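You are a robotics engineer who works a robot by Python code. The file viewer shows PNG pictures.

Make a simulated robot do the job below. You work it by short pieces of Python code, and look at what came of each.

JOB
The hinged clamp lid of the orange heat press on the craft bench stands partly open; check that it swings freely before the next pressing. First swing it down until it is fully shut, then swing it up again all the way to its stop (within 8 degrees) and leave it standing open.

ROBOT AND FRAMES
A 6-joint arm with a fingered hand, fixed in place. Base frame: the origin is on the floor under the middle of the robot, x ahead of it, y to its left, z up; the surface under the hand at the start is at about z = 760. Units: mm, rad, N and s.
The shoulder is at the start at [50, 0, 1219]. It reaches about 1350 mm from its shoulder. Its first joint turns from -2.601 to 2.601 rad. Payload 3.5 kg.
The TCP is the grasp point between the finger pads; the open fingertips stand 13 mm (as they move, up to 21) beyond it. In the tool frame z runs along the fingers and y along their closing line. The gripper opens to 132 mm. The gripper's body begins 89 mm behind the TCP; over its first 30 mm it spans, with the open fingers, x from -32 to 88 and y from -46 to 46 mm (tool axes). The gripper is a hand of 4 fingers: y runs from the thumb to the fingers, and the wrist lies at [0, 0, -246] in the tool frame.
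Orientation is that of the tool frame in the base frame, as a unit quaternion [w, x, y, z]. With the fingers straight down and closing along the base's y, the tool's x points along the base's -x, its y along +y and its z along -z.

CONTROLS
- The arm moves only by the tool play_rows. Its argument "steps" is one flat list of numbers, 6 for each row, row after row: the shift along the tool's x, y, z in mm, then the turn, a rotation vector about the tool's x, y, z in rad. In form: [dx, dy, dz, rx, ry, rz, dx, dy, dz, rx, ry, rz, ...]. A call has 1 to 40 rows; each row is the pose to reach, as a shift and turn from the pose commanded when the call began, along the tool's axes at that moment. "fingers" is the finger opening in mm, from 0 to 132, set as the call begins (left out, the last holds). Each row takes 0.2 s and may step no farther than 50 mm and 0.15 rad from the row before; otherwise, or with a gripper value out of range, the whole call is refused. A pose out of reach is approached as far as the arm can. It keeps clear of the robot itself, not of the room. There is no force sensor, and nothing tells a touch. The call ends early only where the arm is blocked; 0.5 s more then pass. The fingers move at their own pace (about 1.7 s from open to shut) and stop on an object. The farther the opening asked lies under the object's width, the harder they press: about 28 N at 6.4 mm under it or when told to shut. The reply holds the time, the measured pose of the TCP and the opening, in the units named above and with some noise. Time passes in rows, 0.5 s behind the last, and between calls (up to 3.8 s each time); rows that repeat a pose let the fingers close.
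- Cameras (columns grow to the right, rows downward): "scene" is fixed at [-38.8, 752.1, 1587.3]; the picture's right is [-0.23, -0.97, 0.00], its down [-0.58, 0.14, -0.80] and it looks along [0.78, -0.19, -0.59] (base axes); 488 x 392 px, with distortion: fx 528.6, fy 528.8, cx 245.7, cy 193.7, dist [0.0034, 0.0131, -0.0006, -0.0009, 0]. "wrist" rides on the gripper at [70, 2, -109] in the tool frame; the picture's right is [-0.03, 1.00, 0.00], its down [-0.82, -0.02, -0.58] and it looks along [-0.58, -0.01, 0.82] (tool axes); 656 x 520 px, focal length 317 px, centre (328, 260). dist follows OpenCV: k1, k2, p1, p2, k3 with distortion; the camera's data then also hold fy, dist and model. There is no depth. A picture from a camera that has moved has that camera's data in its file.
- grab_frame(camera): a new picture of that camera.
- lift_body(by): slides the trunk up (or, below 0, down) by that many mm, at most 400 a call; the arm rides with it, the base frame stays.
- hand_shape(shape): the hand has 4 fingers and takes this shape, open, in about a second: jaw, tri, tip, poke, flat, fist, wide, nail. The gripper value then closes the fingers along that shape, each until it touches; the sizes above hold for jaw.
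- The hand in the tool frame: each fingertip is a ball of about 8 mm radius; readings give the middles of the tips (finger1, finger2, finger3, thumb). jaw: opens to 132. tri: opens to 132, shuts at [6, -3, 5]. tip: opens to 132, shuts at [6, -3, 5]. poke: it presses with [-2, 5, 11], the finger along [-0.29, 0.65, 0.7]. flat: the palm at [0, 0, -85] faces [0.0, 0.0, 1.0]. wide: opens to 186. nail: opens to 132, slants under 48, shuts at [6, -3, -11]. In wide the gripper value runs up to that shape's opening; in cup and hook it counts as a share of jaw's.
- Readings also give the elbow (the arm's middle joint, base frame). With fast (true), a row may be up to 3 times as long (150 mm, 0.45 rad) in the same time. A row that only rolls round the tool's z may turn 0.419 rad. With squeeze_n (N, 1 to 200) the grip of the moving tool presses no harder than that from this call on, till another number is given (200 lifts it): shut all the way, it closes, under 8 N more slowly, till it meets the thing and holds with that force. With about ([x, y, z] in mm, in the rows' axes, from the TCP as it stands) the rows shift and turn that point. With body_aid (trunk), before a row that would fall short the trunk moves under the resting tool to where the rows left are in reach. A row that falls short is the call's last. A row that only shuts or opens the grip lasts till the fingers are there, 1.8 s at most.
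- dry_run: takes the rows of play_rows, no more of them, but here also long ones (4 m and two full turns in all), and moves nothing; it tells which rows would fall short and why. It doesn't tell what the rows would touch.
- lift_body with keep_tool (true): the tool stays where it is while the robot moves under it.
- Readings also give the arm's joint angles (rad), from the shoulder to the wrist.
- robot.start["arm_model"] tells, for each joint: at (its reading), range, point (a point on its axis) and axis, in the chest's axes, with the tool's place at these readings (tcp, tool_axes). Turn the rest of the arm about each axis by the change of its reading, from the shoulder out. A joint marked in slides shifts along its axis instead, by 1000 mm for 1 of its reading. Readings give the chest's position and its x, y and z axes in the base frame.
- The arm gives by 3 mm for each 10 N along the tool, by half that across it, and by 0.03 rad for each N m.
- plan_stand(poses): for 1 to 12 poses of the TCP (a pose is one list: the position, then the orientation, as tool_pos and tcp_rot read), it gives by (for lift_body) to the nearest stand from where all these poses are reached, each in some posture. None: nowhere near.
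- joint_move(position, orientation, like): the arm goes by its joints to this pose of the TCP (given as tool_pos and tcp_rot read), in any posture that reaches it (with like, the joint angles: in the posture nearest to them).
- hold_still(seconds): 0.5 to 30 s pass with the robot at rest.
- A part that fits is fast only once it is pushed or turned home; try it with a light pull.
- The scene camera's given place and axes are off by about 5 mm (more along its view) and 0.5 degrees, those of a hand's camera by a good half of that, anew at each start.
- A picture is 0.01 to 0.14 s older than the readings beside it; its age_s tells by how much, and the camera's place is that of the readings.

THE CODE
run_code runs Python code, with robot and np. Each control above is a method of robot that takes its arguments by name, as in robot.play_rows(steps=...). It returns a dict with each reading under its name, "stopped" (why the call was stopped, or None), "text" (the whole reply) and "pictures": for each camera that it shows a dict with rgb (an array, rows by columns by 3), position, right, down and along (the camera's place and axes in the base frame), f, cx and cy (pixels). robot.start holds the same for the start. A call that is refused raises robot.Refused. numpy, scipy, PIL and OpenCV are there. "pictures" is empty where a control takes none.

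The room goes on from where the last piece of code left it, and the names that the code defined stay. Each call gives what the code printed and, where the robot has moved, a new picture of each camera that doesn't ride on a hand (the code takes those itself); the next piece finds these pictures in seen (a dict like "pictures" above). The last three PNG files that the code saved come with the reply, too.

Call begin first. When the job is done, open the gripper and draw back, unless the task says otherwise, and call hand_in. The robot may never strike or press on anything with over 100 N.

Request:
begin()

```text
The code runs in /workdir/runs/start0.
t: 0.0
tool_pos: [737.2, 274.9, 971.7]
tcp_rot: [0.0, 0.0, 1.0, 0.0]
width: 132.0
shape: jaw
fingertips: [[18.5, 74.2, 4.4], [-17.7, 74.2, 5.0], [-18.1, -74.6, 4.7], [17.9, -74.9, 5.0]]
joint angles: [-0.38, 0.0, 0.127, 0.133, 0.0, -1.571, -1.19]
elbow: [644.5, 238.0, 1220.4]
trunk travel left (down, up): [-884.0, 86.0]
chest position: [-0.2, -0.3, 1220.5]
chest axes: [[1.0, 0.0, 0.0], [0.0, 1.0, 0.0], [0.0, 0.0, 1.0]]
at 0 s; pictures: scene
```

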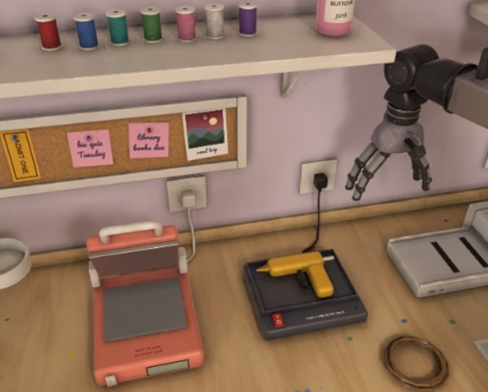

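```python
from PIL import Image
import json
print({k:(v if k!='pictures' else None) for k,v in robot.start.items()})
def save(p,name,scale=1,crop=None):
    im=Image.fromarray(p['rgb'])
    if crop: im=im.crop(crop)
    im=im.resize((int(im.width*scale),int(im.height*scale)),Image.LANCZOS)
    im.save(name)
s=robot.grab_frame(camera='scene'); S0=s['pictures']['scene']
print({k:v for k,v in S0.items() if k!='rgb'})
save(S0,'scene.png',2.5)
save(S0,'scene_crop.png',6,(60,200,230,392))
w=robot.grab_frame(camera='wrist'); W0=w['pictures']['wrist']
print({k:v for k,v in W0.items() if k!='rgb'})
save(W0,'wrist.png',1.5)
```

```text
{'stopped': None, 'text': 't: 0.0\ntool_pos: [737.2, 274.9, 971.7]\ntcp_rot: [0.0, 0.0, 1.0, 0.0]\nwidth: 132.0\nshape: jaw\nfingertips: [[18.5, 74.2, 4.4], [-17.7, 74.2, 5.0], [-18.1, -74.6, 4.7], [17.9, -74.9, 5.0]]\njoint angles: [-0.38, 0.0, 0.127, 0.133, 0.0, -1.571, -1.19]\nelbow: [644.5, 238.0, 1220.4]\ntrunk travel left (down, up): [-884.0, 86.0]\nchest position: [-0.2, -0.3, 1220.5]\nchest axes: [[1.0, 0.0, 0.0], [0.0, 1.0, 0.0], [0.0, 0.0, 1.0]]', 't': 0.0, 'tool_pos': [737.2, 274.9, 971.7], 'tcp_rot': [0.0, 0.0, 1.0, 0.0], 'width': 132.0, 'shape': 'jaw', 'fingertips': [[18.5, 74.2, 4.4], [-17.7, 74.2, 5.0], [-18.1, -74.6, 4.7], [17.9, -74.9, 5.0]], 'joint angles': [-0.38, 0.0, 0.127, 0.133, 0.0, -1.571, -1.19], 'elbow': [644.5, 238.0, 1220.4], 'trunk travel left (down, up)': [-884.0, 86.0], 'chest position': [-0.2, -0.3, 1220.5], 'chest axes': [[1.0, 0.0, 0.0], [0.0, 1.0, 0.0], [0.0, 0.0, 1.0]], 'pictures': None, 'arm_model': {'at': [-0.37996, 0.0, 0.12723, 0.13299, 0.0, -1.5708, -1.19084], 'range': [[-2.56563, 2.56563], [0.0, 0.0], [0.0, 0.31416], [0.0, 0.31416], [-2.86234, 2.86234], [-2.00713, 2.00713], [-3.00197, 3.00197]], 'point': [[50.0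, 0.0, -110.0], [50.0, 0.0, 0.0], [502.5, 180.7, 0.0], [644.7, 237.4, 0.0], [644.7, 237.4, 0.0], [737.5, 274.5, 0.0], [737.5, 274.5, -65.0]], 'axis': [[0.0, 0.0, -1.0], [0.0, 0.0, 0.0], [0.9287, 0.3708, 0.0], [0.9287, 0.3708, 0.0], [0.9287, 0.3708, 0.0], [0.3708, -0.9287, 0.0], [0.0, -0.0001, -1.0]], 'slides': [False, False, True, True, False, False, False], 'tcp': [737.5, 274.5, -246.4], 'tool_axes': [[-1.0, 0.0, 0.0], [0.0001, 1.0, -0.0001], [0.0, -0.0001, -1.0]]}}
{'position': array([ -38.8,  752.1, 1587.3]), 'right': array([-0.2307, -0.973 ,  0.    ]), 'down': array([-0.5786,  0.1372, -0.804 ]), 'along': array([ 0.7823, -0.1855, -0.5946]), 'f': 528.6, 'cx': 245.7, 'cy': 193.7, 'fy': 528.8, 'dist': array([ 0.0034,  0.0131, -0.0006, -0.0009,  0.    ]), 'model': 'radial', 'age_s': 0.045}
{'position': array([ 667.7,  277. , 1079.7]), 'right': array([ 2.590e-02,  9.997e-01, -3.000e-04]), 'down': array([ 0.8169, -0.021 ,  0.5764]), 'along': array([ 0.5762, -0.0152, -0.8171]), 'f': 317.4, 'cx': 328.0, 'cy': 260.0, 'age_s': 0.035}
at 0 s; pictures: scene.png, scene_crop.png, wrist.png
```

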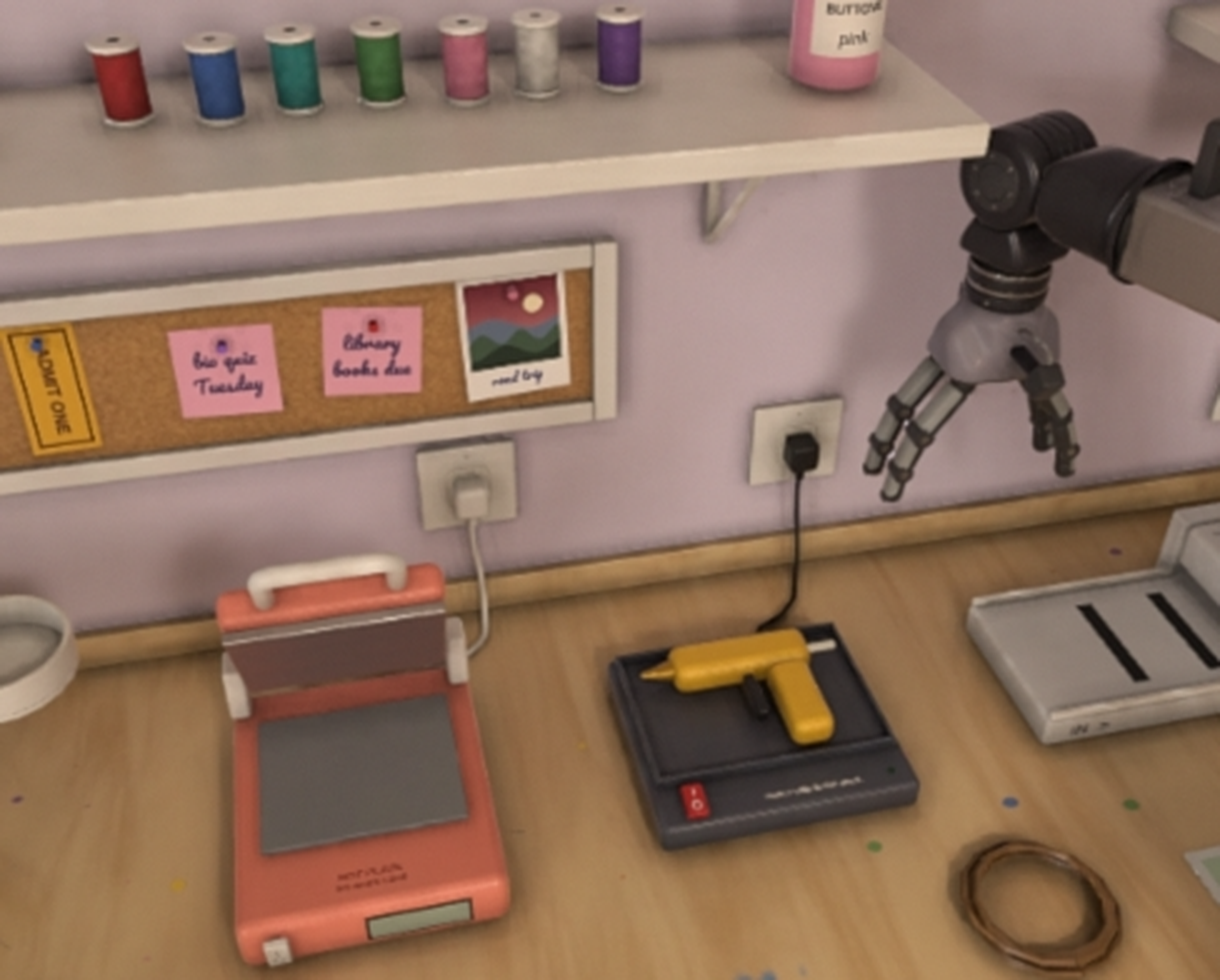

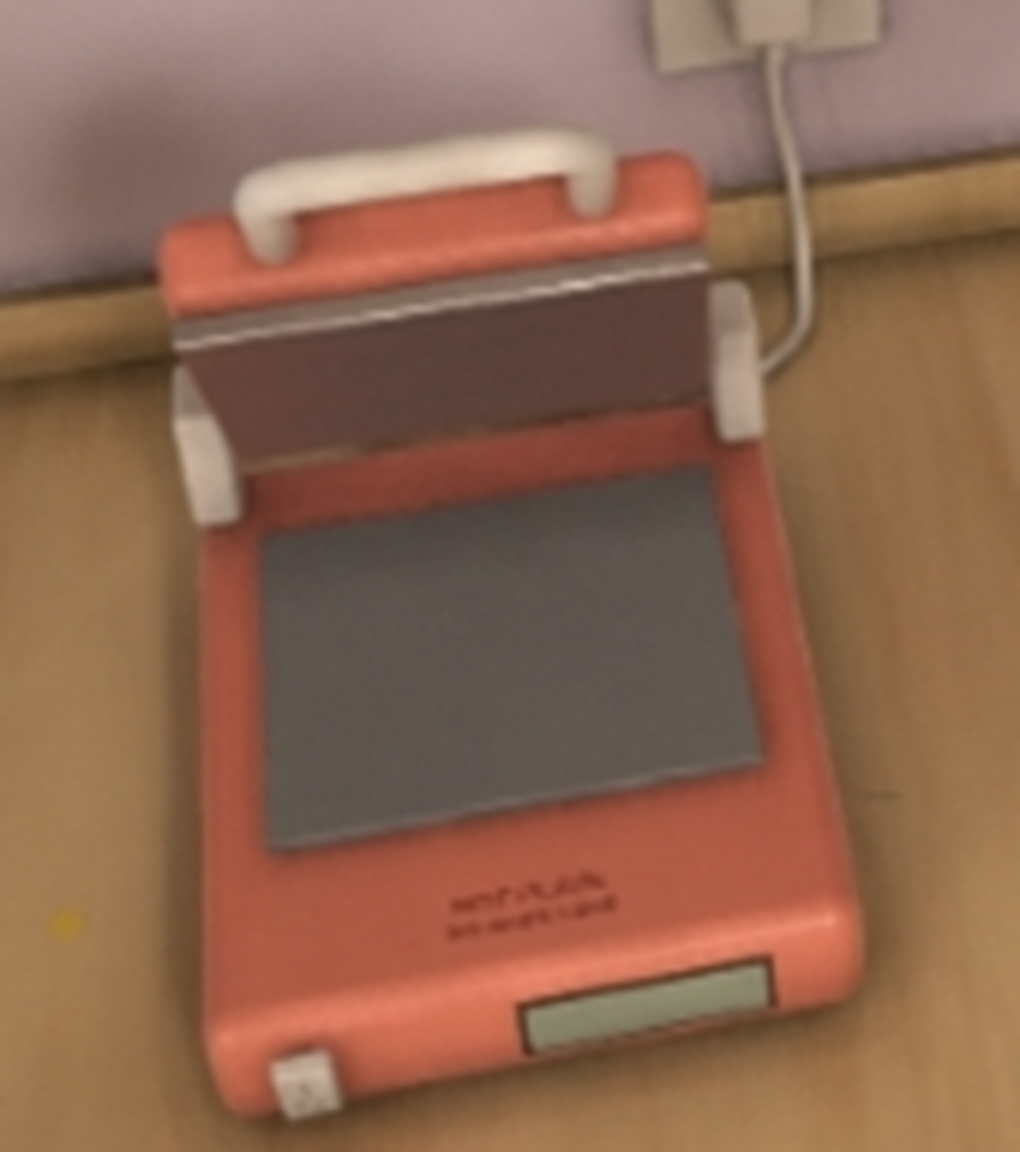

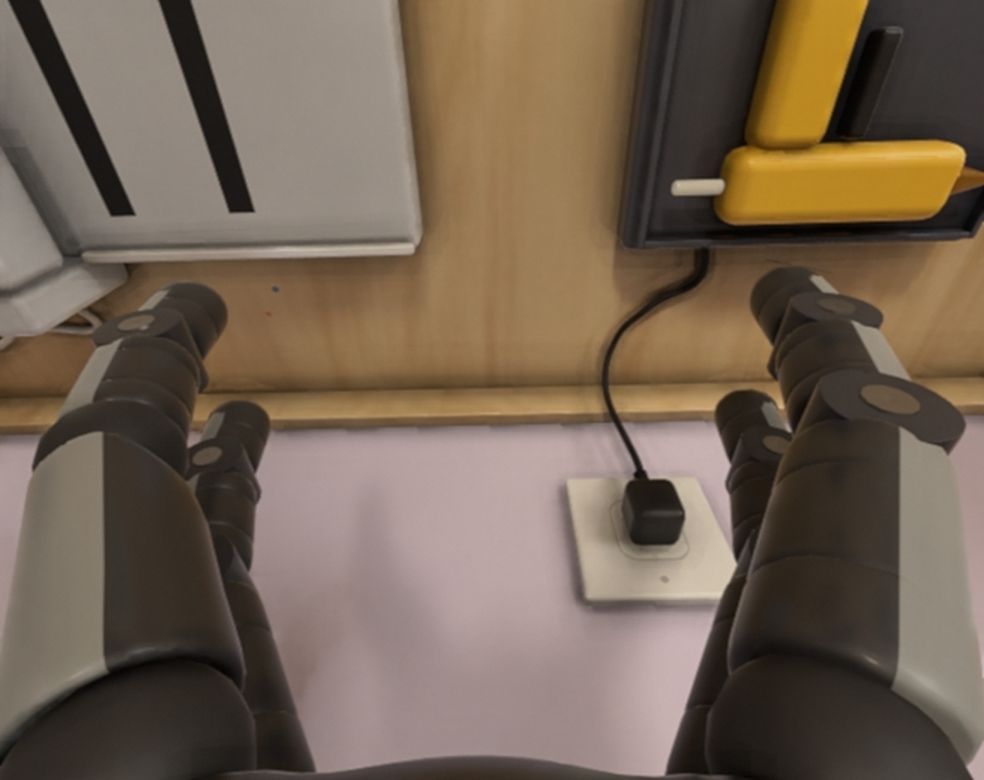

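```python
import cv2
from scipy.spatial.transform import Rotation as Rot
def ray(p,u,v):
    if 'dist' in p:
        K=np.array([[p['f'],0,p['cx']],[0,p.get('fy',p['f']),p['cy']],[0,0,1]])
        x,y=cv2.undistortPoints(np.array([[[u,v]]],float),K,np.array(p['dist']))[0,0]
    else:
        x=(u-p['cx'])/p['f']; y=(v-p['cy'])/p['f']
    d=p['right']*x+p['down']*y+p['along']
    return np.array(p['position']),d/np.linalg.norm(d)
def onplane(p,u,v,ax,val):
    o,d=ray(p,u,v); return o+d*(val-o[ax])/d[ax]
def proj(p,X):
    X=np.array(X,float)-p['position']
    x=X@p['right']/(X@p['along']); y=X@p['down']/(X@p['along'])
    if 'dist' in p:
        k1,k2,p1,p2,k3=p['dist']; r2=x*x+y*y
        c=1+k1*r2+k2*r2*r2+k3*r2**3
        x,y=x*c+2*p1*x*y+p2*(r2+2*x*x), y*c+p1*(r2+2*y*y)+2*p2*x*y
    return np.array([p['cx']+p['f']*x,p['cy']+p.get('fy',p['f'])*y])
def tri(obs):
    A=np.zeros((3,3));b=np.zeros(3)
    for p,u,v in obs:
        o,d=ray(p,u,v);M=np.eye(3)-np.outer(d,d);A+=M;b+=M@o
    X=np.linalg.solve(A,b)
    return X,[np.round(proj(p,X)-[u,v],1) for p,u,v in obs]
np.set_printoptions(precision=1,suppress=True)
c=lambda x,y:(60+x/6-0.5,200+y/6-0.5)
for n,uv,z in [('frontL bottom',c(230,1115),760),('frontR bottom',c(855,1000),760),('padFL',c(270,852),800),('padFR',c(765,762),800),('padBL',c(262,540),800),('padBR',c(712,468),800)]:
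    print(n,onplane(S0,*uv,2,z))
print('wall base',onplane(S0,600/2.5,598/2.5,2,760),onplane(S0,100/2.5,668/2.5,2,760))
print('wall base wrist',onplane(W0,500/1.5,385/1.5,2,760))
print('plug',tri([(S0,801/2.5,452/2.5),(W0,654/1.5,512/1.5)]))
print('socket corner',tri([(S0,843/2.5,398/2.5),(W0,587/1.5,602/1.5)]))
print('gun stick',tri([(S0,834/2.5,645/2.5),(W0,673/1.5,187/1.5)]))
for x in [750,800,850,900]:
    print(x,'shelf corner',onplane(S0,990/2.5,125/2.5,0,x),'handle',onplane(S0,*c(425,165),0,x))
```

```text
frontL bottom [556.4 879.  760. ]
frontR bottom [552.8 693.7 760. ]
padFL [616.9 860.1 800. ]
padFR [616.1 709.5 800. ]
padBL [747.9 860.  800. ]
padBR [746.4 709.  800. ]
wall base [877.3 548.7 760. ] [888.4 999.8 760. ]
wall base wrist [888.3 277.7 760. ]
plug (array([876.9, 361.5, 900.6]), [array([-0.2, -0.9]), array([-0.5, -2.6])])
socket corner (array([892.4, 319.2, 943.4]), [array([ 0. , -1.2]), array([ 0.1, -3.8])])
gun stick (array([730.1, 375.5, 797.8]), [array([-0.3, -0.3]), array([-0.6, -0.9])])
750 shelf corner [ 750.   301.3 1247.6] handle [750.  787.1 948.1]
800 shelf corner [ 800.   272.7 1226. ] handle [800.  789.3 907.5]
850 shelf corner [ 850.   244.2 1204.5] handle [850.  791.6 867. ]
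900 shelf corner [ 900.   215.6 1183. ] handle [900.  793.8 826.5]
at 0 s; pictures: none, as the robot has not moved
```

```python
B=onplane(S0,888/2.5,35/2.5,0,897);print('shelf back corner',B)
F=onplane(S0,990/2.5,125/2.5,2,B[2]);print('front corner',F)
print('front left',onplane(S0,0,207/2.5,2,B[2]), 'back left',onplane(S0,0,88/2.5,0,897))
print('lower edge',onplane(S0,987/2.5,155/2.5,0,F[0]))
print('bracket',onplane(S0,710/2.5,238/2.5,0,897))
print('board',onplane(S0,615/2.5,240/2.5,0,885),onplane(S0,615/2.5,418/2.5,0,885))
print('socket white',onplane(S0,470/2.5,495/2.5,0,870))
print('wrist proj',proj(S0,[737.5,274.5,1220])*2.5, proj(S0,[737.5,274.5,972])*2.5)
save(S0,'scene_crop.png',5,(300,0,488,220))
```

```text
shelf back corner [ 897.   316.2 1263.9]
front corner [ 712.1  323.  1263.9]
front left [ 726.9  931.5 1263.9] back left [ 897.   949.5 1274.8]
lower edge [ 712.1  321.3 1243.3]
bracket [ 897.   450.4 1110.6]
board [ 885.   532.4 1123.7] [885.  532.4 956. ]
socket white [870.  663.6 906.8]
wrist proj [1027.1  166.7] [969.6 459.3]
at 0 s; pictures: scene_crop.png
```

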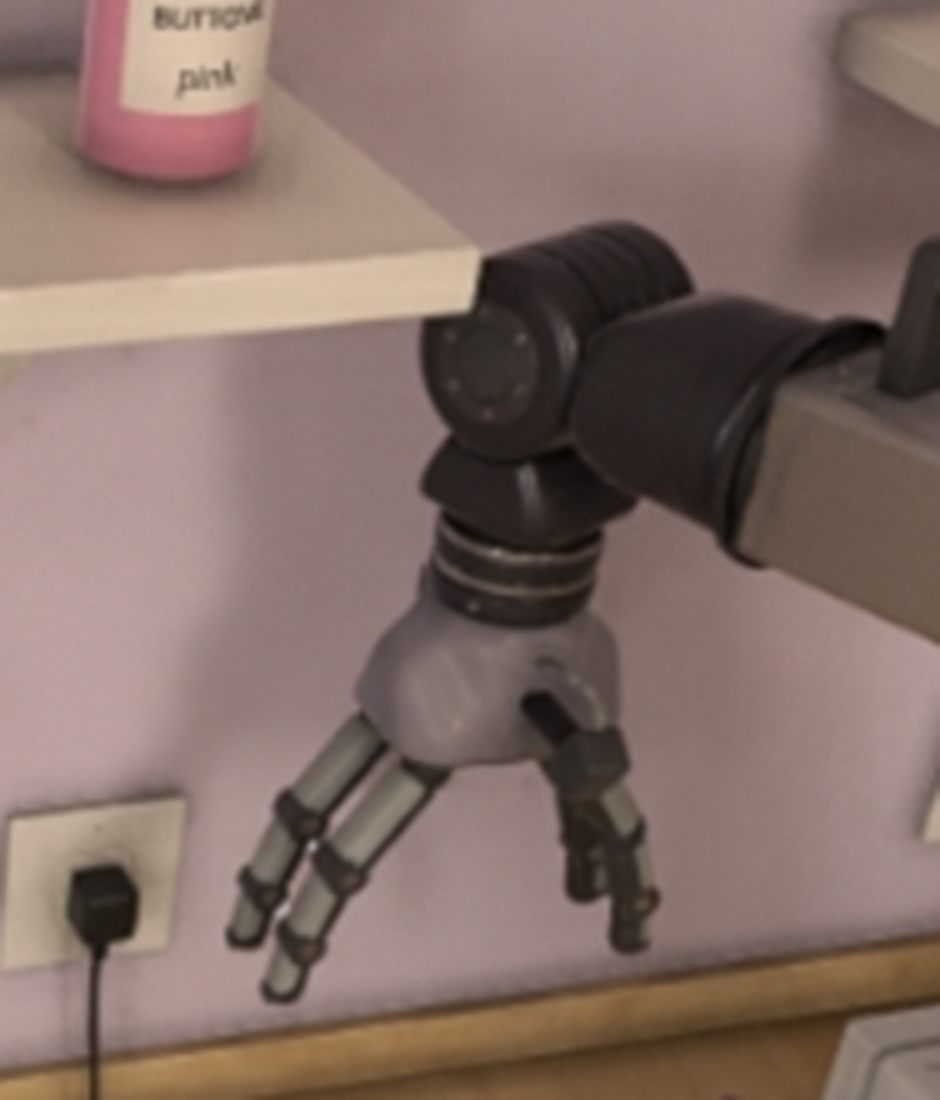

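```python
def q2R(q): return Rot.from_quat([q[1],q[2],q[3],q[0]])
def R2q(R):
    q=R.as_quat(); return [float(q[3]),float(q[0]),float(q[1]),float(q[2])]
CMD={'p':np.array([737.5,274.5,972.5]),'R':q2R([0,0,1,0])}
LAST={}
def rows_for(poses):
    p0,R0=CMD['p'],CMD['R']; st=[]
    for p,R in poses:
        st+=list(R0.inv().apply(np.array(p)-p0))+list((R0.inv()*R).as_rotvec())
    return [float(x) for x in st]
def interp(p0,R0,p1,R1,ds=30,da=0.1):
    rv=(R0.inv()*R1).as_rotvec()
    n=int(max(1,np.ceil(np.linalg.norm(np.array(p1)-p0)/ds),np.ceil(np.linalg.norm(rv)/da)))
    return [(p0+(np.array(p1)-p0)*k/n,R0*Rot.from_rotvec(rv*k/n)) for k in range(1,n+1)]
def report(r):
    LAST['r']=r
    e=np.array(r['tool_pos'])-CMD['p']; ea=(q2R(r['tcp_rot'])*CMD['R'].inv()).as_rotvec()
    print('t',r['t'],'stopped',r['stopped'],'pos',r['tool_pos'],'err',e,'angerr(deg)',np.degrees(ea),'w',r['width'],'J',r['joint angles'],'chest z',r['chest position'][2])
def play(poses,**kw):
    r=None
    for i in range(0,len(poses),40):
        ch=poses[i:i+40]
        r=robot.play_rows(steps=rows_for(ch),**kw)
        CMD['p'],CMD['R']=np.array(ch[-1][0],float),ch[-1][1]
        report(r)
        if r['stopped']:
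            print(r['text']); CMD['p'],CMD['R']=np.array(r['tool_pos']),q2R(r['tcp_rot']); break
    return r
def goto(p,R=None,ds=30,da=0.1,**kw):
    R=CMD['R'] if R is None else R
    return play(interp(CMD['p'],CMD['R'],np.array(p,float),R,ds,da),**kw)
def dry(poses):
    r=robot.dry_run(steps=rows_for(poses)); print(r['text']); return r
def wrist(name=None,scale=1.5):
    p=robot.grab_frame(camera='wrist')['pictures']['wrist']
    if name: save(p,name,scale)
    return p
Rdown=q2R([0,0,1,0])
goto([570,208,972.5],ds=20)
dry([(np.array([570,208,1020.]),Rdown),(np.array([540,500,1020.]),Rdown),(np.array([540,785,1020.]),Rdown)])
```

```text
t 2.5 stopped None pos [570.2, 208.2, 971.4] err [ 0.2  0.2 -1.1] angerr(deg) [0. 0. 0.] w 132.0 J [-0.38, 0.0, 0.037, 0.042, 0.0, -1.571, -1.19] chest z 1220.5
would fall short: row 1, 2, 3 (row 1: the arm can't take that pose from this posture; short by 48.0 mm and 0.0 rad; no clear posture reaches the last pose from here; with body_aid the robot looks for a place from which the rows are in reach)
fingertips at the last pose, as now bent (base frame): [[522.0, 859.0, 1015.0], [558.0, 859.0, 1015.0], [558.0, 711.0, 1015.0], [522.0, 711.0, 1015.0]]
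at 3 s; pictures: scene
```

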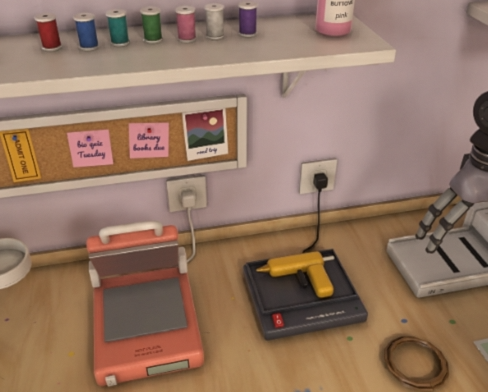

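```python
r=goto([570,208,992.5],ds=10)
print(r['text'])
```

```text
t 2.8 stopped None pos [570.1, 208.2, 971.6] err [  0.1   0.2 -20.9] angerr(deg) [0. 0. 0.] w 132.0 J [-0.38, 0.0, 0.037, 0.042, 0.0, -1.571, -1.19] chest z 1220.5
t: 2.8
tool_pos: [570.1, 208.2, 971.6]
tcp_rot: [0.0, 0.0, 1.0, 0.0]
width: 132.0
shape: jaw
fingertips: [[18.5, 74.2, 4.4], [-17.7, 74.2, 5.0], [-18.1, -74.6, 4.7], [17.9, -74.9, 5.0]]
joint angles: [-0.38, 0.0, 0.037, 0.042, 0.0, -1.571, -1.19]
elbow: [476.8, 170.8, 1220.0]
out of reach, approached as far as the arm can: row 1 (row 1: the arm can't take that pose from this posture; short by 11.0 mm and 0.0 rad)
joints allow a turn about the tool's z of: [4.189, -1.745]
trunk travel left (down, up): [-884.0, 86.0]
chest position: [-0.2, -0.3, 1220.5]
chest axes: [[1.0, 0.0, 0.0], [0.0, 1.0, 0.0], [0.0, 0.0, 1.0]]
at 3 s; pictures: scene
```

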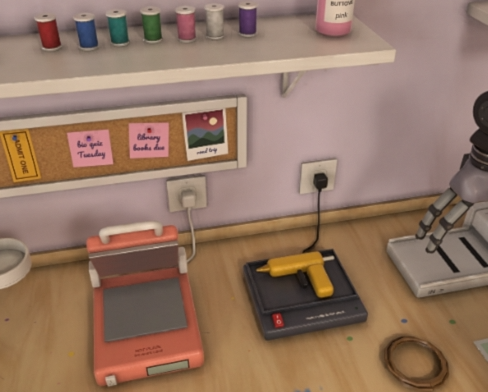

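```python
def lift(by,**kw):
    r=robot.lift_body(by=float(by),**kw)
    CMD['p']=CMD['p']+[0,0,by]
    report(r)
    if r['stopped']: print(r['text'])
    return r
CMD['p']=np.array([570,208,972.5])
r=lift(40); print(r['text'])
dry([(np.array([540,500,1012.5]),Rdown),(np.array([540,785,1012.5]),Rdown)])
r=goto([540,400,1012.5]);
W=wrist('w.png')
```

```text
t 3.7 stopped None pos [569.6, 208.5, 1013.6] err [-0.4  0.5  1.1] angerr(deg) [0. 0. 0.] w 132.0 J [-0.38, 0.0, 0.037, 0.042, 0.0, -1.571, -1.19] chest z 1259.0
t: 3.7
tool_pos: [569.6, 208.5, 1013.6]
tcp_rot: [0.0, 0.0, 1.0, 0.0]
width: 132.0
shape: jaw
fingertips: [[18.5, 74.2, 4.4], [-17.7, 74.2, 5.0], [-18.1, -74.6, 4.7], [17.9, -74.9, 5.0]]
joint angles: [-0.38, 0.0, 0.037, 0.042, 0.0, -1.571, -1.19]
elbow: [475.7, 168.9, 1260.4]
trunk travel left (down, up): [-924.0, 46.0]
chest position: [-0.2, -0.1, 1259.0]
chest axes: [[1.0, 0.0, 0.0], [0.0, 1.0, 0.0], [0.0, 0.0, 1.0]]
every row is in reach
fingertips at the last pose, as now bent (base frame): [[521.0, 859.0, 1008.0], [557.0, 859.0, 1008.0], [557.0, 711.0, 1008.0], [521.0, 711.0, 1008.0]]
t 5.7 stopped None pos [540.3, 399.3, 1012.6] err [ 0.3 -0.7  0.1] angerr(deg) [-0.1  0.   0. ] w 132.0 J [-0.684, 0.0, 0.073, 0.079, -0.002, -1.571, -0.887] chest z 1258.5
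at 6 s; pictures: scene, w.png
```

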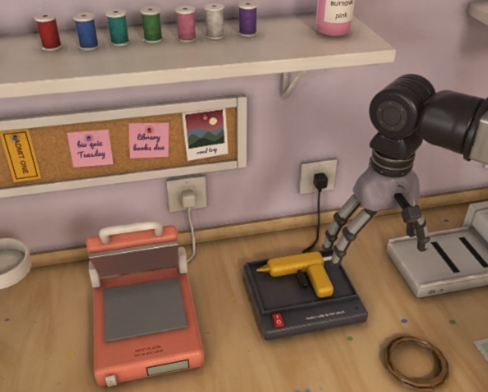

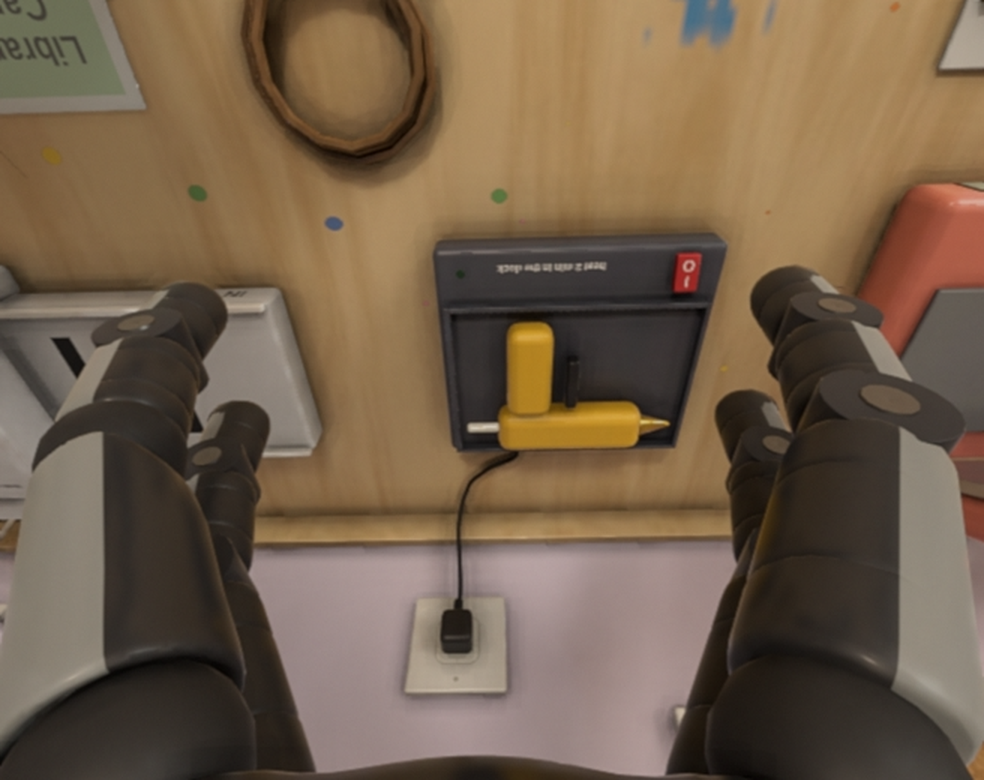

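```python
Rz=lambda d:Rot.from_euler('z',d,degrees=True)
Ry=lambda d:Rot.from_euler('y',d,degrees=True)
Rx=lambda d:Rot.from_euler('x',d,degrees=True)
r=goto([590,590,1012.5],Rz(60)*Rdown)
W1=wrist('w1.png')
r=goto([540,785,1012.5],Rdown)
W2=wrist('w2.png')
```

```text
t 8.4 stopped None pos [588.4, 589.7, 1012.2] err [-1.6 -0.3 -0.3] angerr(deg) [ 0.  -0.3  0. ] w 132.0 J [-0.833, 0.0, 0.157, 0.162, -0.002, -1.567, -1.785] chest z 1258.5
t 11.1 stopped None pos [536.9, 786.0, 1011.8] err [-3.1  1.  -0.7] angerr(deg) [-0.2 -0.1 -0.1] w 132.0 J [-1.016, 0.0, 0.22, 0.225, -0.003, -1.573, -0.552] chest z 1258.5
at 11 s; pictures: scene, w1.png, w2.png
```

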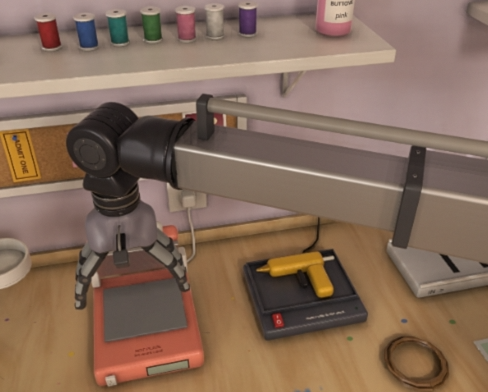

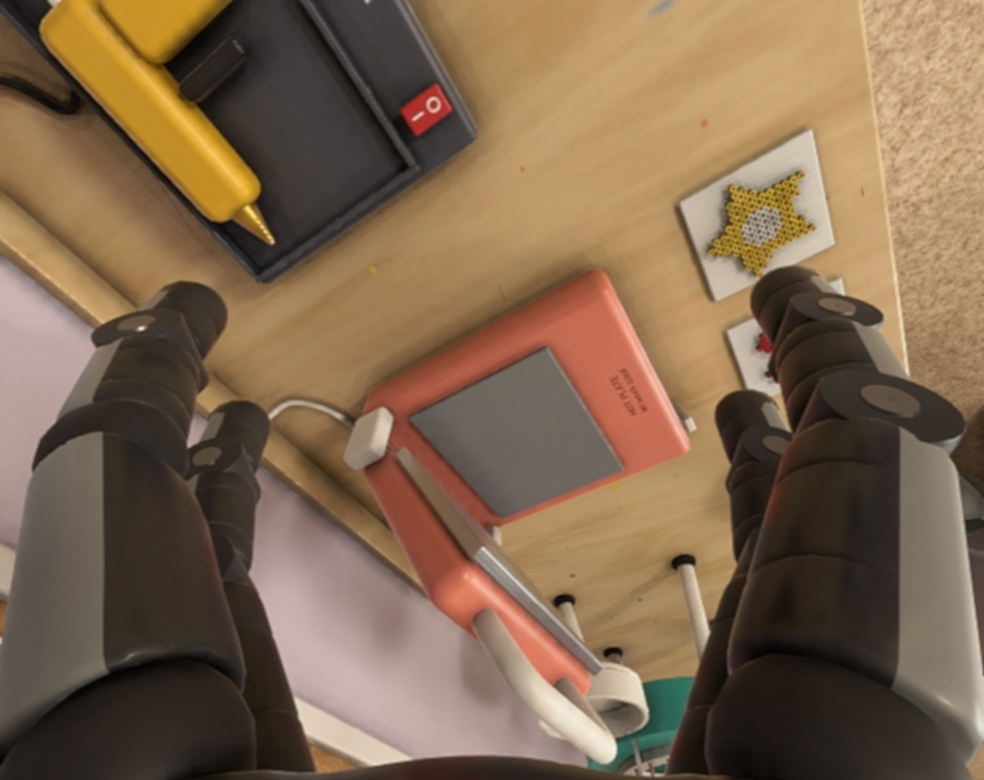

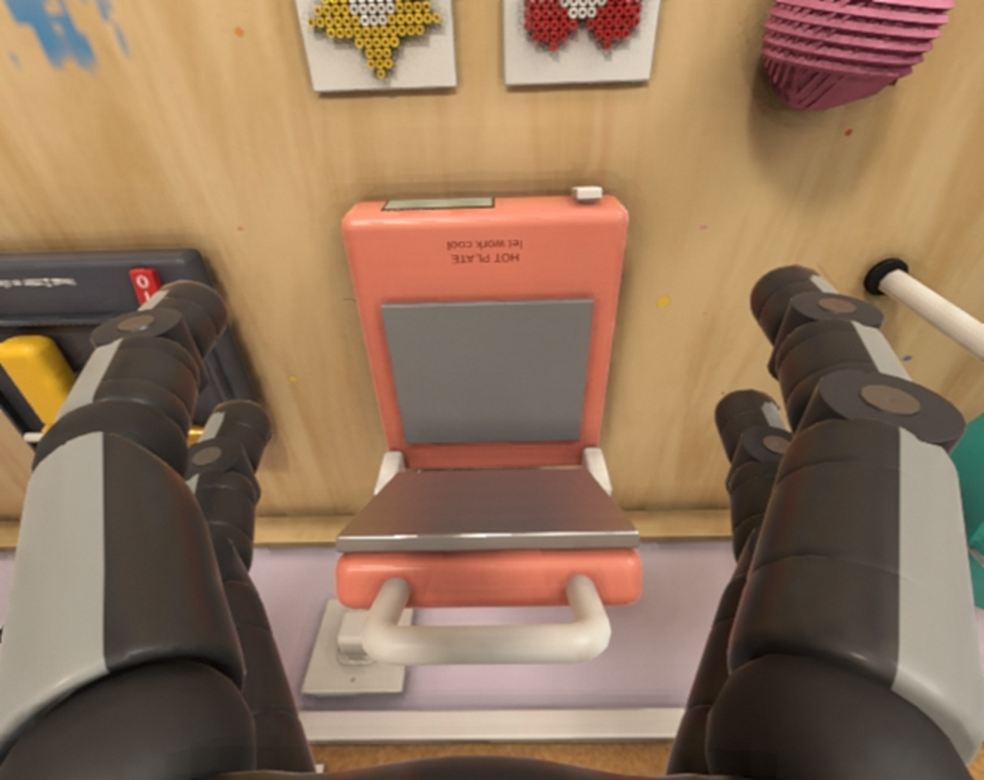

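```python
from PIL import ImageDraw
def zoom(p,name,box,scale,grid=20,pts=None,lines=None):
    im=Image.fromarray(p['rgb']).crop(box); im=im.resize((int(im.width*scale),int(im.height*scale)),Image.BICUBIC)
    d=ImageDraw.Draw(im)
    f=lambda u,v:((u+0.5-box[0])*scale,(v+0.5-box[1])*scale)
    if grid:
        for u in range((box[0]//grid+1)*grid,box[2],grid):
            x,_=f(u,0); d.line([x,0,x,8],fill=(0,255,255)); d.text((x+2,8),str(u),fill=(0,255,255))
            for v in range((box[1]//grid+1)*grid,box[3],grid):
                x,y=f(u,v); d.line([x-2,y,x+2,y],fill=(0,255,255)); d.line([x,y-2,x,y+2],fill=(0,255,255))
        for v in range((box[1]//grid+1)*grid,box[3],grid):
            _,y=f(0,v); d.line([0,y,8,y],fill=(0,255,255)); d.text((10,y-5),str(v),fill=(0,255,255))
    for X in (pts or []):
        x,y=f(*proj(p,X)); d.ellipse([x-3,y-3,x+3,y+3],outline=(0,255,0))
    for L in (lines or []):
        d.line([f(*proj(p,X)) for X in L],fill=(0,255,0))
    im.save(name)
zoom(W1,'a.png',(210,170,480,520),4)
zoom(W2,'b.png',(200,110,450,460),4)
zoom(S0,'c.png',(70,210,220,392),7,grid=10)
```

```text
at 11 s; pictures: a.png, b.png, c.png
```

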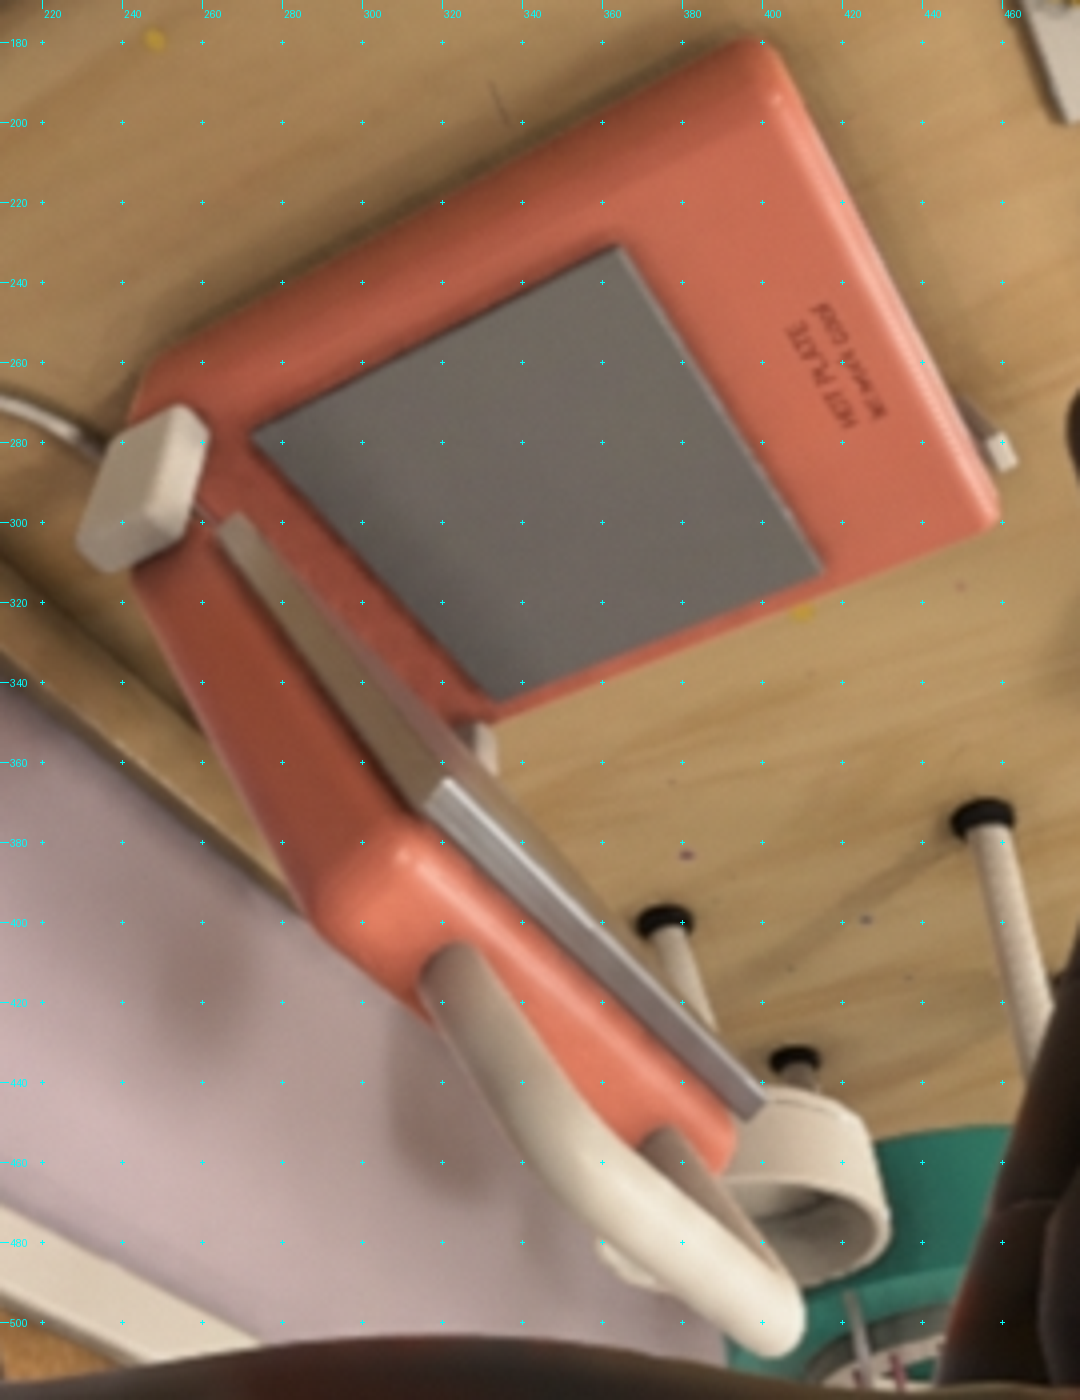

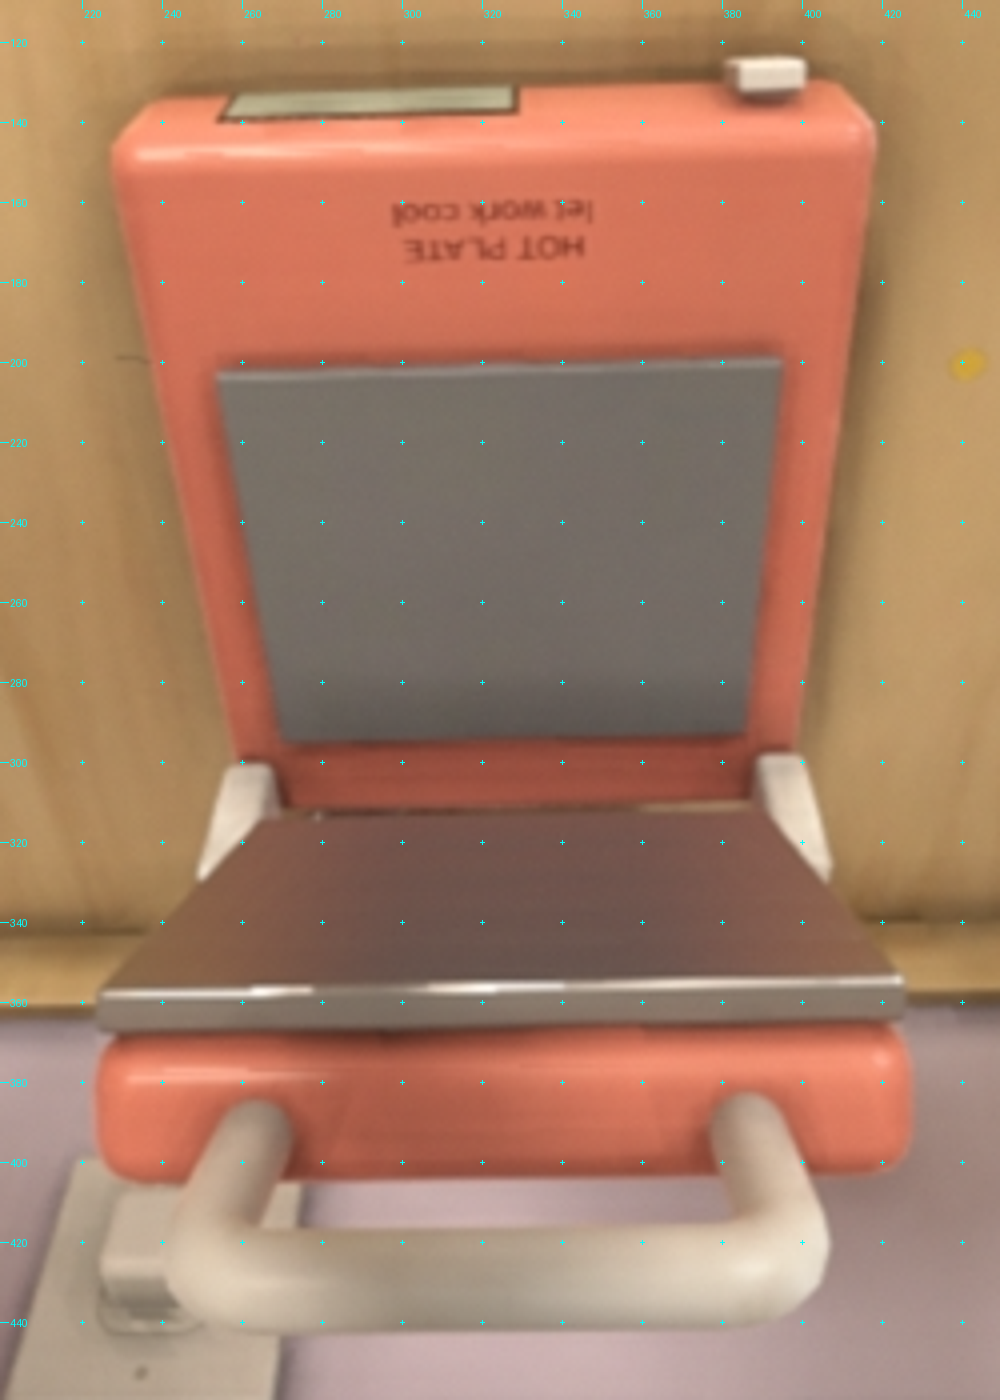

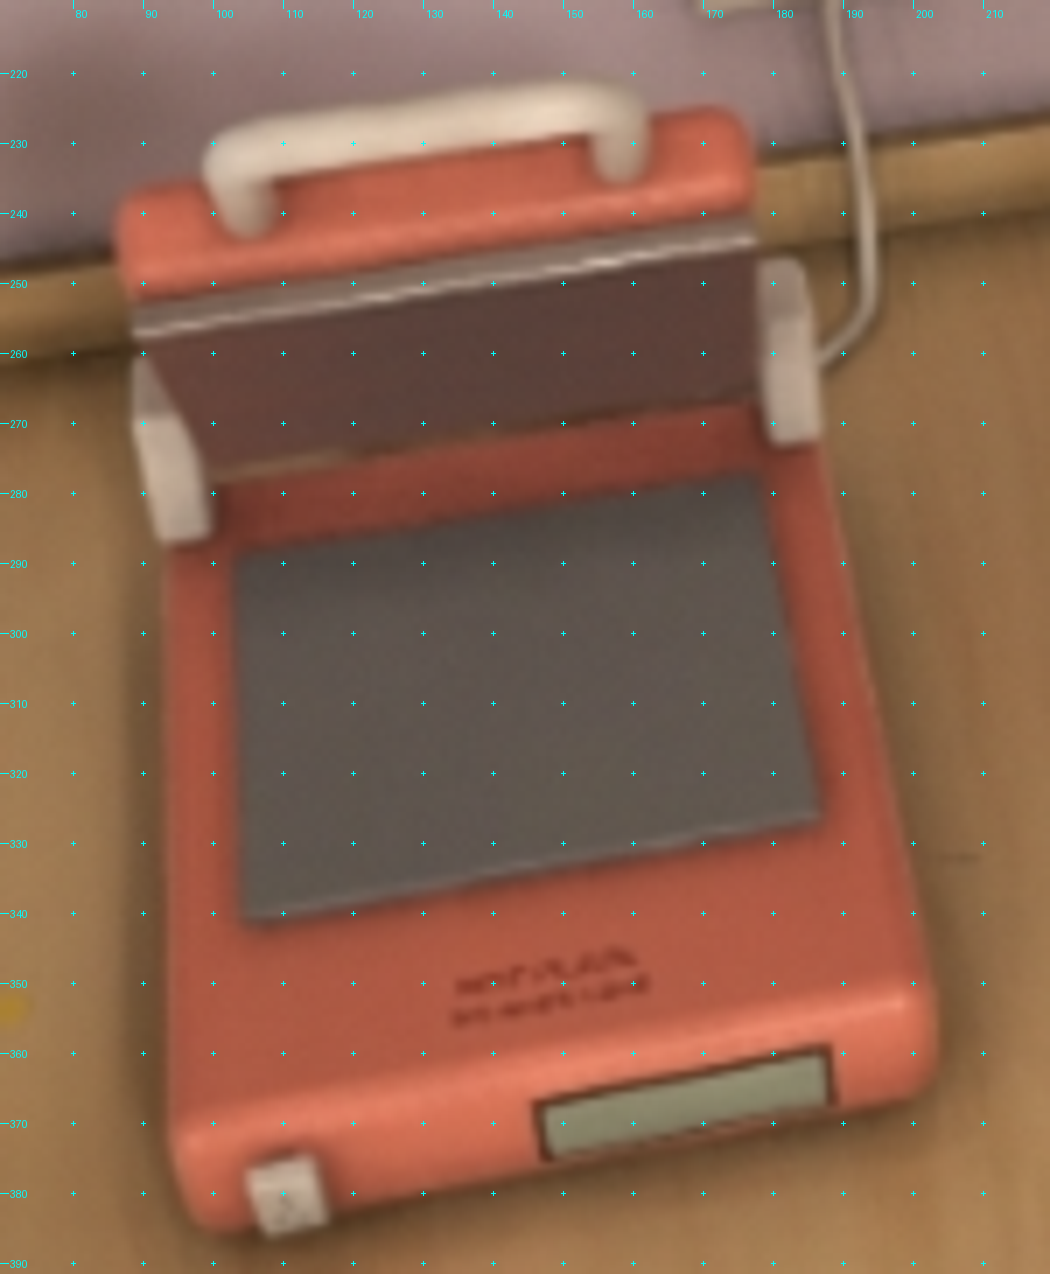

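```python
P={
'padFR':[(W1,364,231.5),(W2,254,203.5),(S0,186.7,326)],
'padFL':[(W1,415.5,312),(W2,394.5,200),(S0,104,340.5)],
'padBR':[(W1,272,278.5),(W2,270,295),(S0,178,277.3)],
'padBL':[(W1,333,345),(W2,386,293),(S0,102.7,289)],
'platFR':[(W1,321.5,364.5),(W2,224,358),(S0,177.5,244)],
'platFL':[(W1,401.5,445),(W2,425.5,354),(S0,88.7,257.3)],
'platFRtop':[(W1,315,371),(W2,224,367.5),(S0,177.3,240)],
'platBR':[(W1,269.5,297.5),(W2,264,314.5),(S0,177.5,266.7)],
'legR':[(W1,323,414),(W2,264,393),(S0,158,231.5)],
'legL':[(W1,376,458),(W2,386,391),(S0,105,239)],
'blockR_fronttop':[(W1,252,301),(S0,182,255)],
'yellowdot':[(W1,410,322),(W2,441,200.5),(S0,71,353.5)],
}
T={}
for k,o in P.items():
    X,res=tri(o);T[k]=X;print(k,X,res, '| wrist only',tri([a for a in o if a[0] is not S0])[0] if len(o)>2 else '')
# bar axis: planes
def plane(p,a,b):
    o,d1=ray(p,*a);_,d2=ray(p,*b);n=np.cross(d1,d2);n/=np.linalg.norm(n);return n,n@o
pl=[plane(W2,(280,429.5),(380,428.5)),plane(S0,(115,230),(148,225.7)),plane(W1,(365,468),(398,496))]
for y in (760,785,810):
    A=np.array([[n[0],n[2]] for n,_ in pl]);b=np.array([d-n[1]*y for n,d in pl])
    s=np.linalg.lstsq(A,b,rcond=None)[0];print(y,s,A@s-b)
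```

```text
padFR [611.8 707.1 808.3] [array([0.6, 0.1]), array([ 2.7, -0.5]), array([ 1.6, -0.8])] | wrist only [611.4 704.9 811.1]
padFL [612.3 856.9 807.6] [array([-0.4,  0.3]), array([ 2.8, -0.2]), array([1.7, 0. ])] | wrist only [611.  853.3 810.7]
padBR [741.5 706.8 808.4] [array([ 0.9, -0.6]), array([ 2.1, -0.6]), array([ 1.3, -1.2])] | wrist only [740.4 704.7 811.7]
padBL [744.2 857.9 806.1] [array([-0.1, -0.2]), array([ 1.9, -0.4]), array([ 1.1, -0.5])] | wrist only [742.1 854.8 809.3]
platFR [663.9 706.  966.5] [array([ 1.5, -0.3]), array([ 3.1, -1.3]), array([ 1.3, -1.2])] | wrist only [663.9 704.1 967.8]
platFL [664.8 858.  965.9] [array([ 0.1, -1.2]), array([ 3., -0.]), array([ 1. , -0.7])] | wrist only [663.8 855.5 967.6]
platFRtop [669.7 705.6 970.7] [array([ 1.3, -0.1]), array([ 2.7, -1.4]), array([ 1.2, -1.1])] | wrist only [669.7 703.9 971.8]
platBR [737.1 706.  845.9] [array([ 1.4, -1.3]), array([ 2.4, -2.1]), array([ 1.1, -2.5])] | wrist only [736.6 703.9 850.1]
legR [681.6 736.8 985.9] [array([ 1.3, -1.1]), array([2.6, 0.1]), array([ 1.1, -0.8])] | wrist only [681.3 735.1 986.8]
legL [680.9 826.9 986.2] [array([ 0. , -0.7]), array([3.3, 0.5]), array([ 1.3, -0.3])] | wrist only [679.6 824.5 987.3]
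blockR_fronttop [755.3 696.2 852.5] [array([ 0.1, -0.2]), array([-0. , -0.1])] | wrist only 
yellowdot [638.  924.8 757.6] [array([-0.3, -0.1]), array([2.5, 0. ]), array([1.4, 0. ])] | wrist only [636.3 920.4 761.9]
760 [ 654.6 1025.4] [-0.5 -2.1 -1.6]
785 [ 656.  1024.7] [-0.5 -2.  -1.5]
810 [ 657.4 1024. ] [-0.5 -1.9 -1.4]
at 11 s; pictures: none, as the robot has not moved
```

```python
LW=246.4
def Rphi(phi,s=1):
    a=np.radians(phi); z=np.array([np.cos(a),0,-np.sin(a)]); x=np.array([0,s,0.]); y=np.cross(z,x)
    return Rot.from_matrix(np.c_[x,y,z])
def Wc(): return CMD['p']-LW*CMD['R'].apply([0,0,1])
def wpath(wxy,R1,ds=25,da=0.08):
    w0=Wc(); w1=np.array([wxy[0],wxy[1],w0[2]])
    return [(w+LW*R.apply([0,0,1]),R) for w,R in interp(w0,CMD['R'],w1,R1,ds,da)]
print(Wc())
for s in (1,-1):
    ps=wpath([330,781],Rphi(25,s)); print(s,len(ps)); dry(ps)
```

```text
[ 540.   785.  1258.9]
1 24
every row is in reach
fingertips at the last pose, as now bent (base frame): [[588.0, 799.0, 1220.0], [588.0, 763.0, 1220.0], [526.0, 763.0, 1086.0], [526.0, 799.0, 1086.0]]
-1 24
every row is in reach
fingertips at the last pose, as now bent (base frame): [[526.0, 763.0, 1086.0], [526.0, 799.0, 1086.0], [588.0, 799.0, 1220.0], [588.0, 763.0, 1220.0]]
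at 11 s; pictures: scene
```

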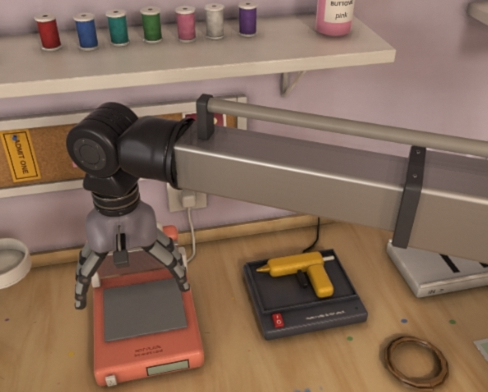

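```python
SG=-1
play(wpath([340,781],Rphi(25,SG)),fingers=40)
r=lift(-100)
print(r['fingertips'],Wc())
W3=wrist('w.png')
S=robot.grab_frame(camera='scene')['pictures']['scene']; zoom(S,'s.png',(0,120,260,392),4,grid=0)
```

```text
t 16.3 stopped None pos [561.8, 780.3, 1154.9] err [-1.5 -0.7  0.1] angerr(deg) [-0.2 -0.1 -0.1] w 38.9 J [-1.218, 0.0, 0.175, 0.178, -1.112, -1.257, -1.724] chest z 1258.5
t 18.0 stopped None pos [560.9, 780.4, 1056.0] err [-2.4 -0.6  1.2] angerr(deg) [-0.  -0.2 -0.3] w 38.9 J [-1.218, 0.0, 0.175, 0.178, -1.114, -1.255, -1.723] chest z 1159.1
[[17.7, 28.3, 4.9], [-17.2, 28.3, 5.2], [-18.1, -28.2, 5.9], [17.8, -28.5, 5.0]] [ 340.   781.  1158.9]
at 18 s; pictures: scene, w.png, s.png
```

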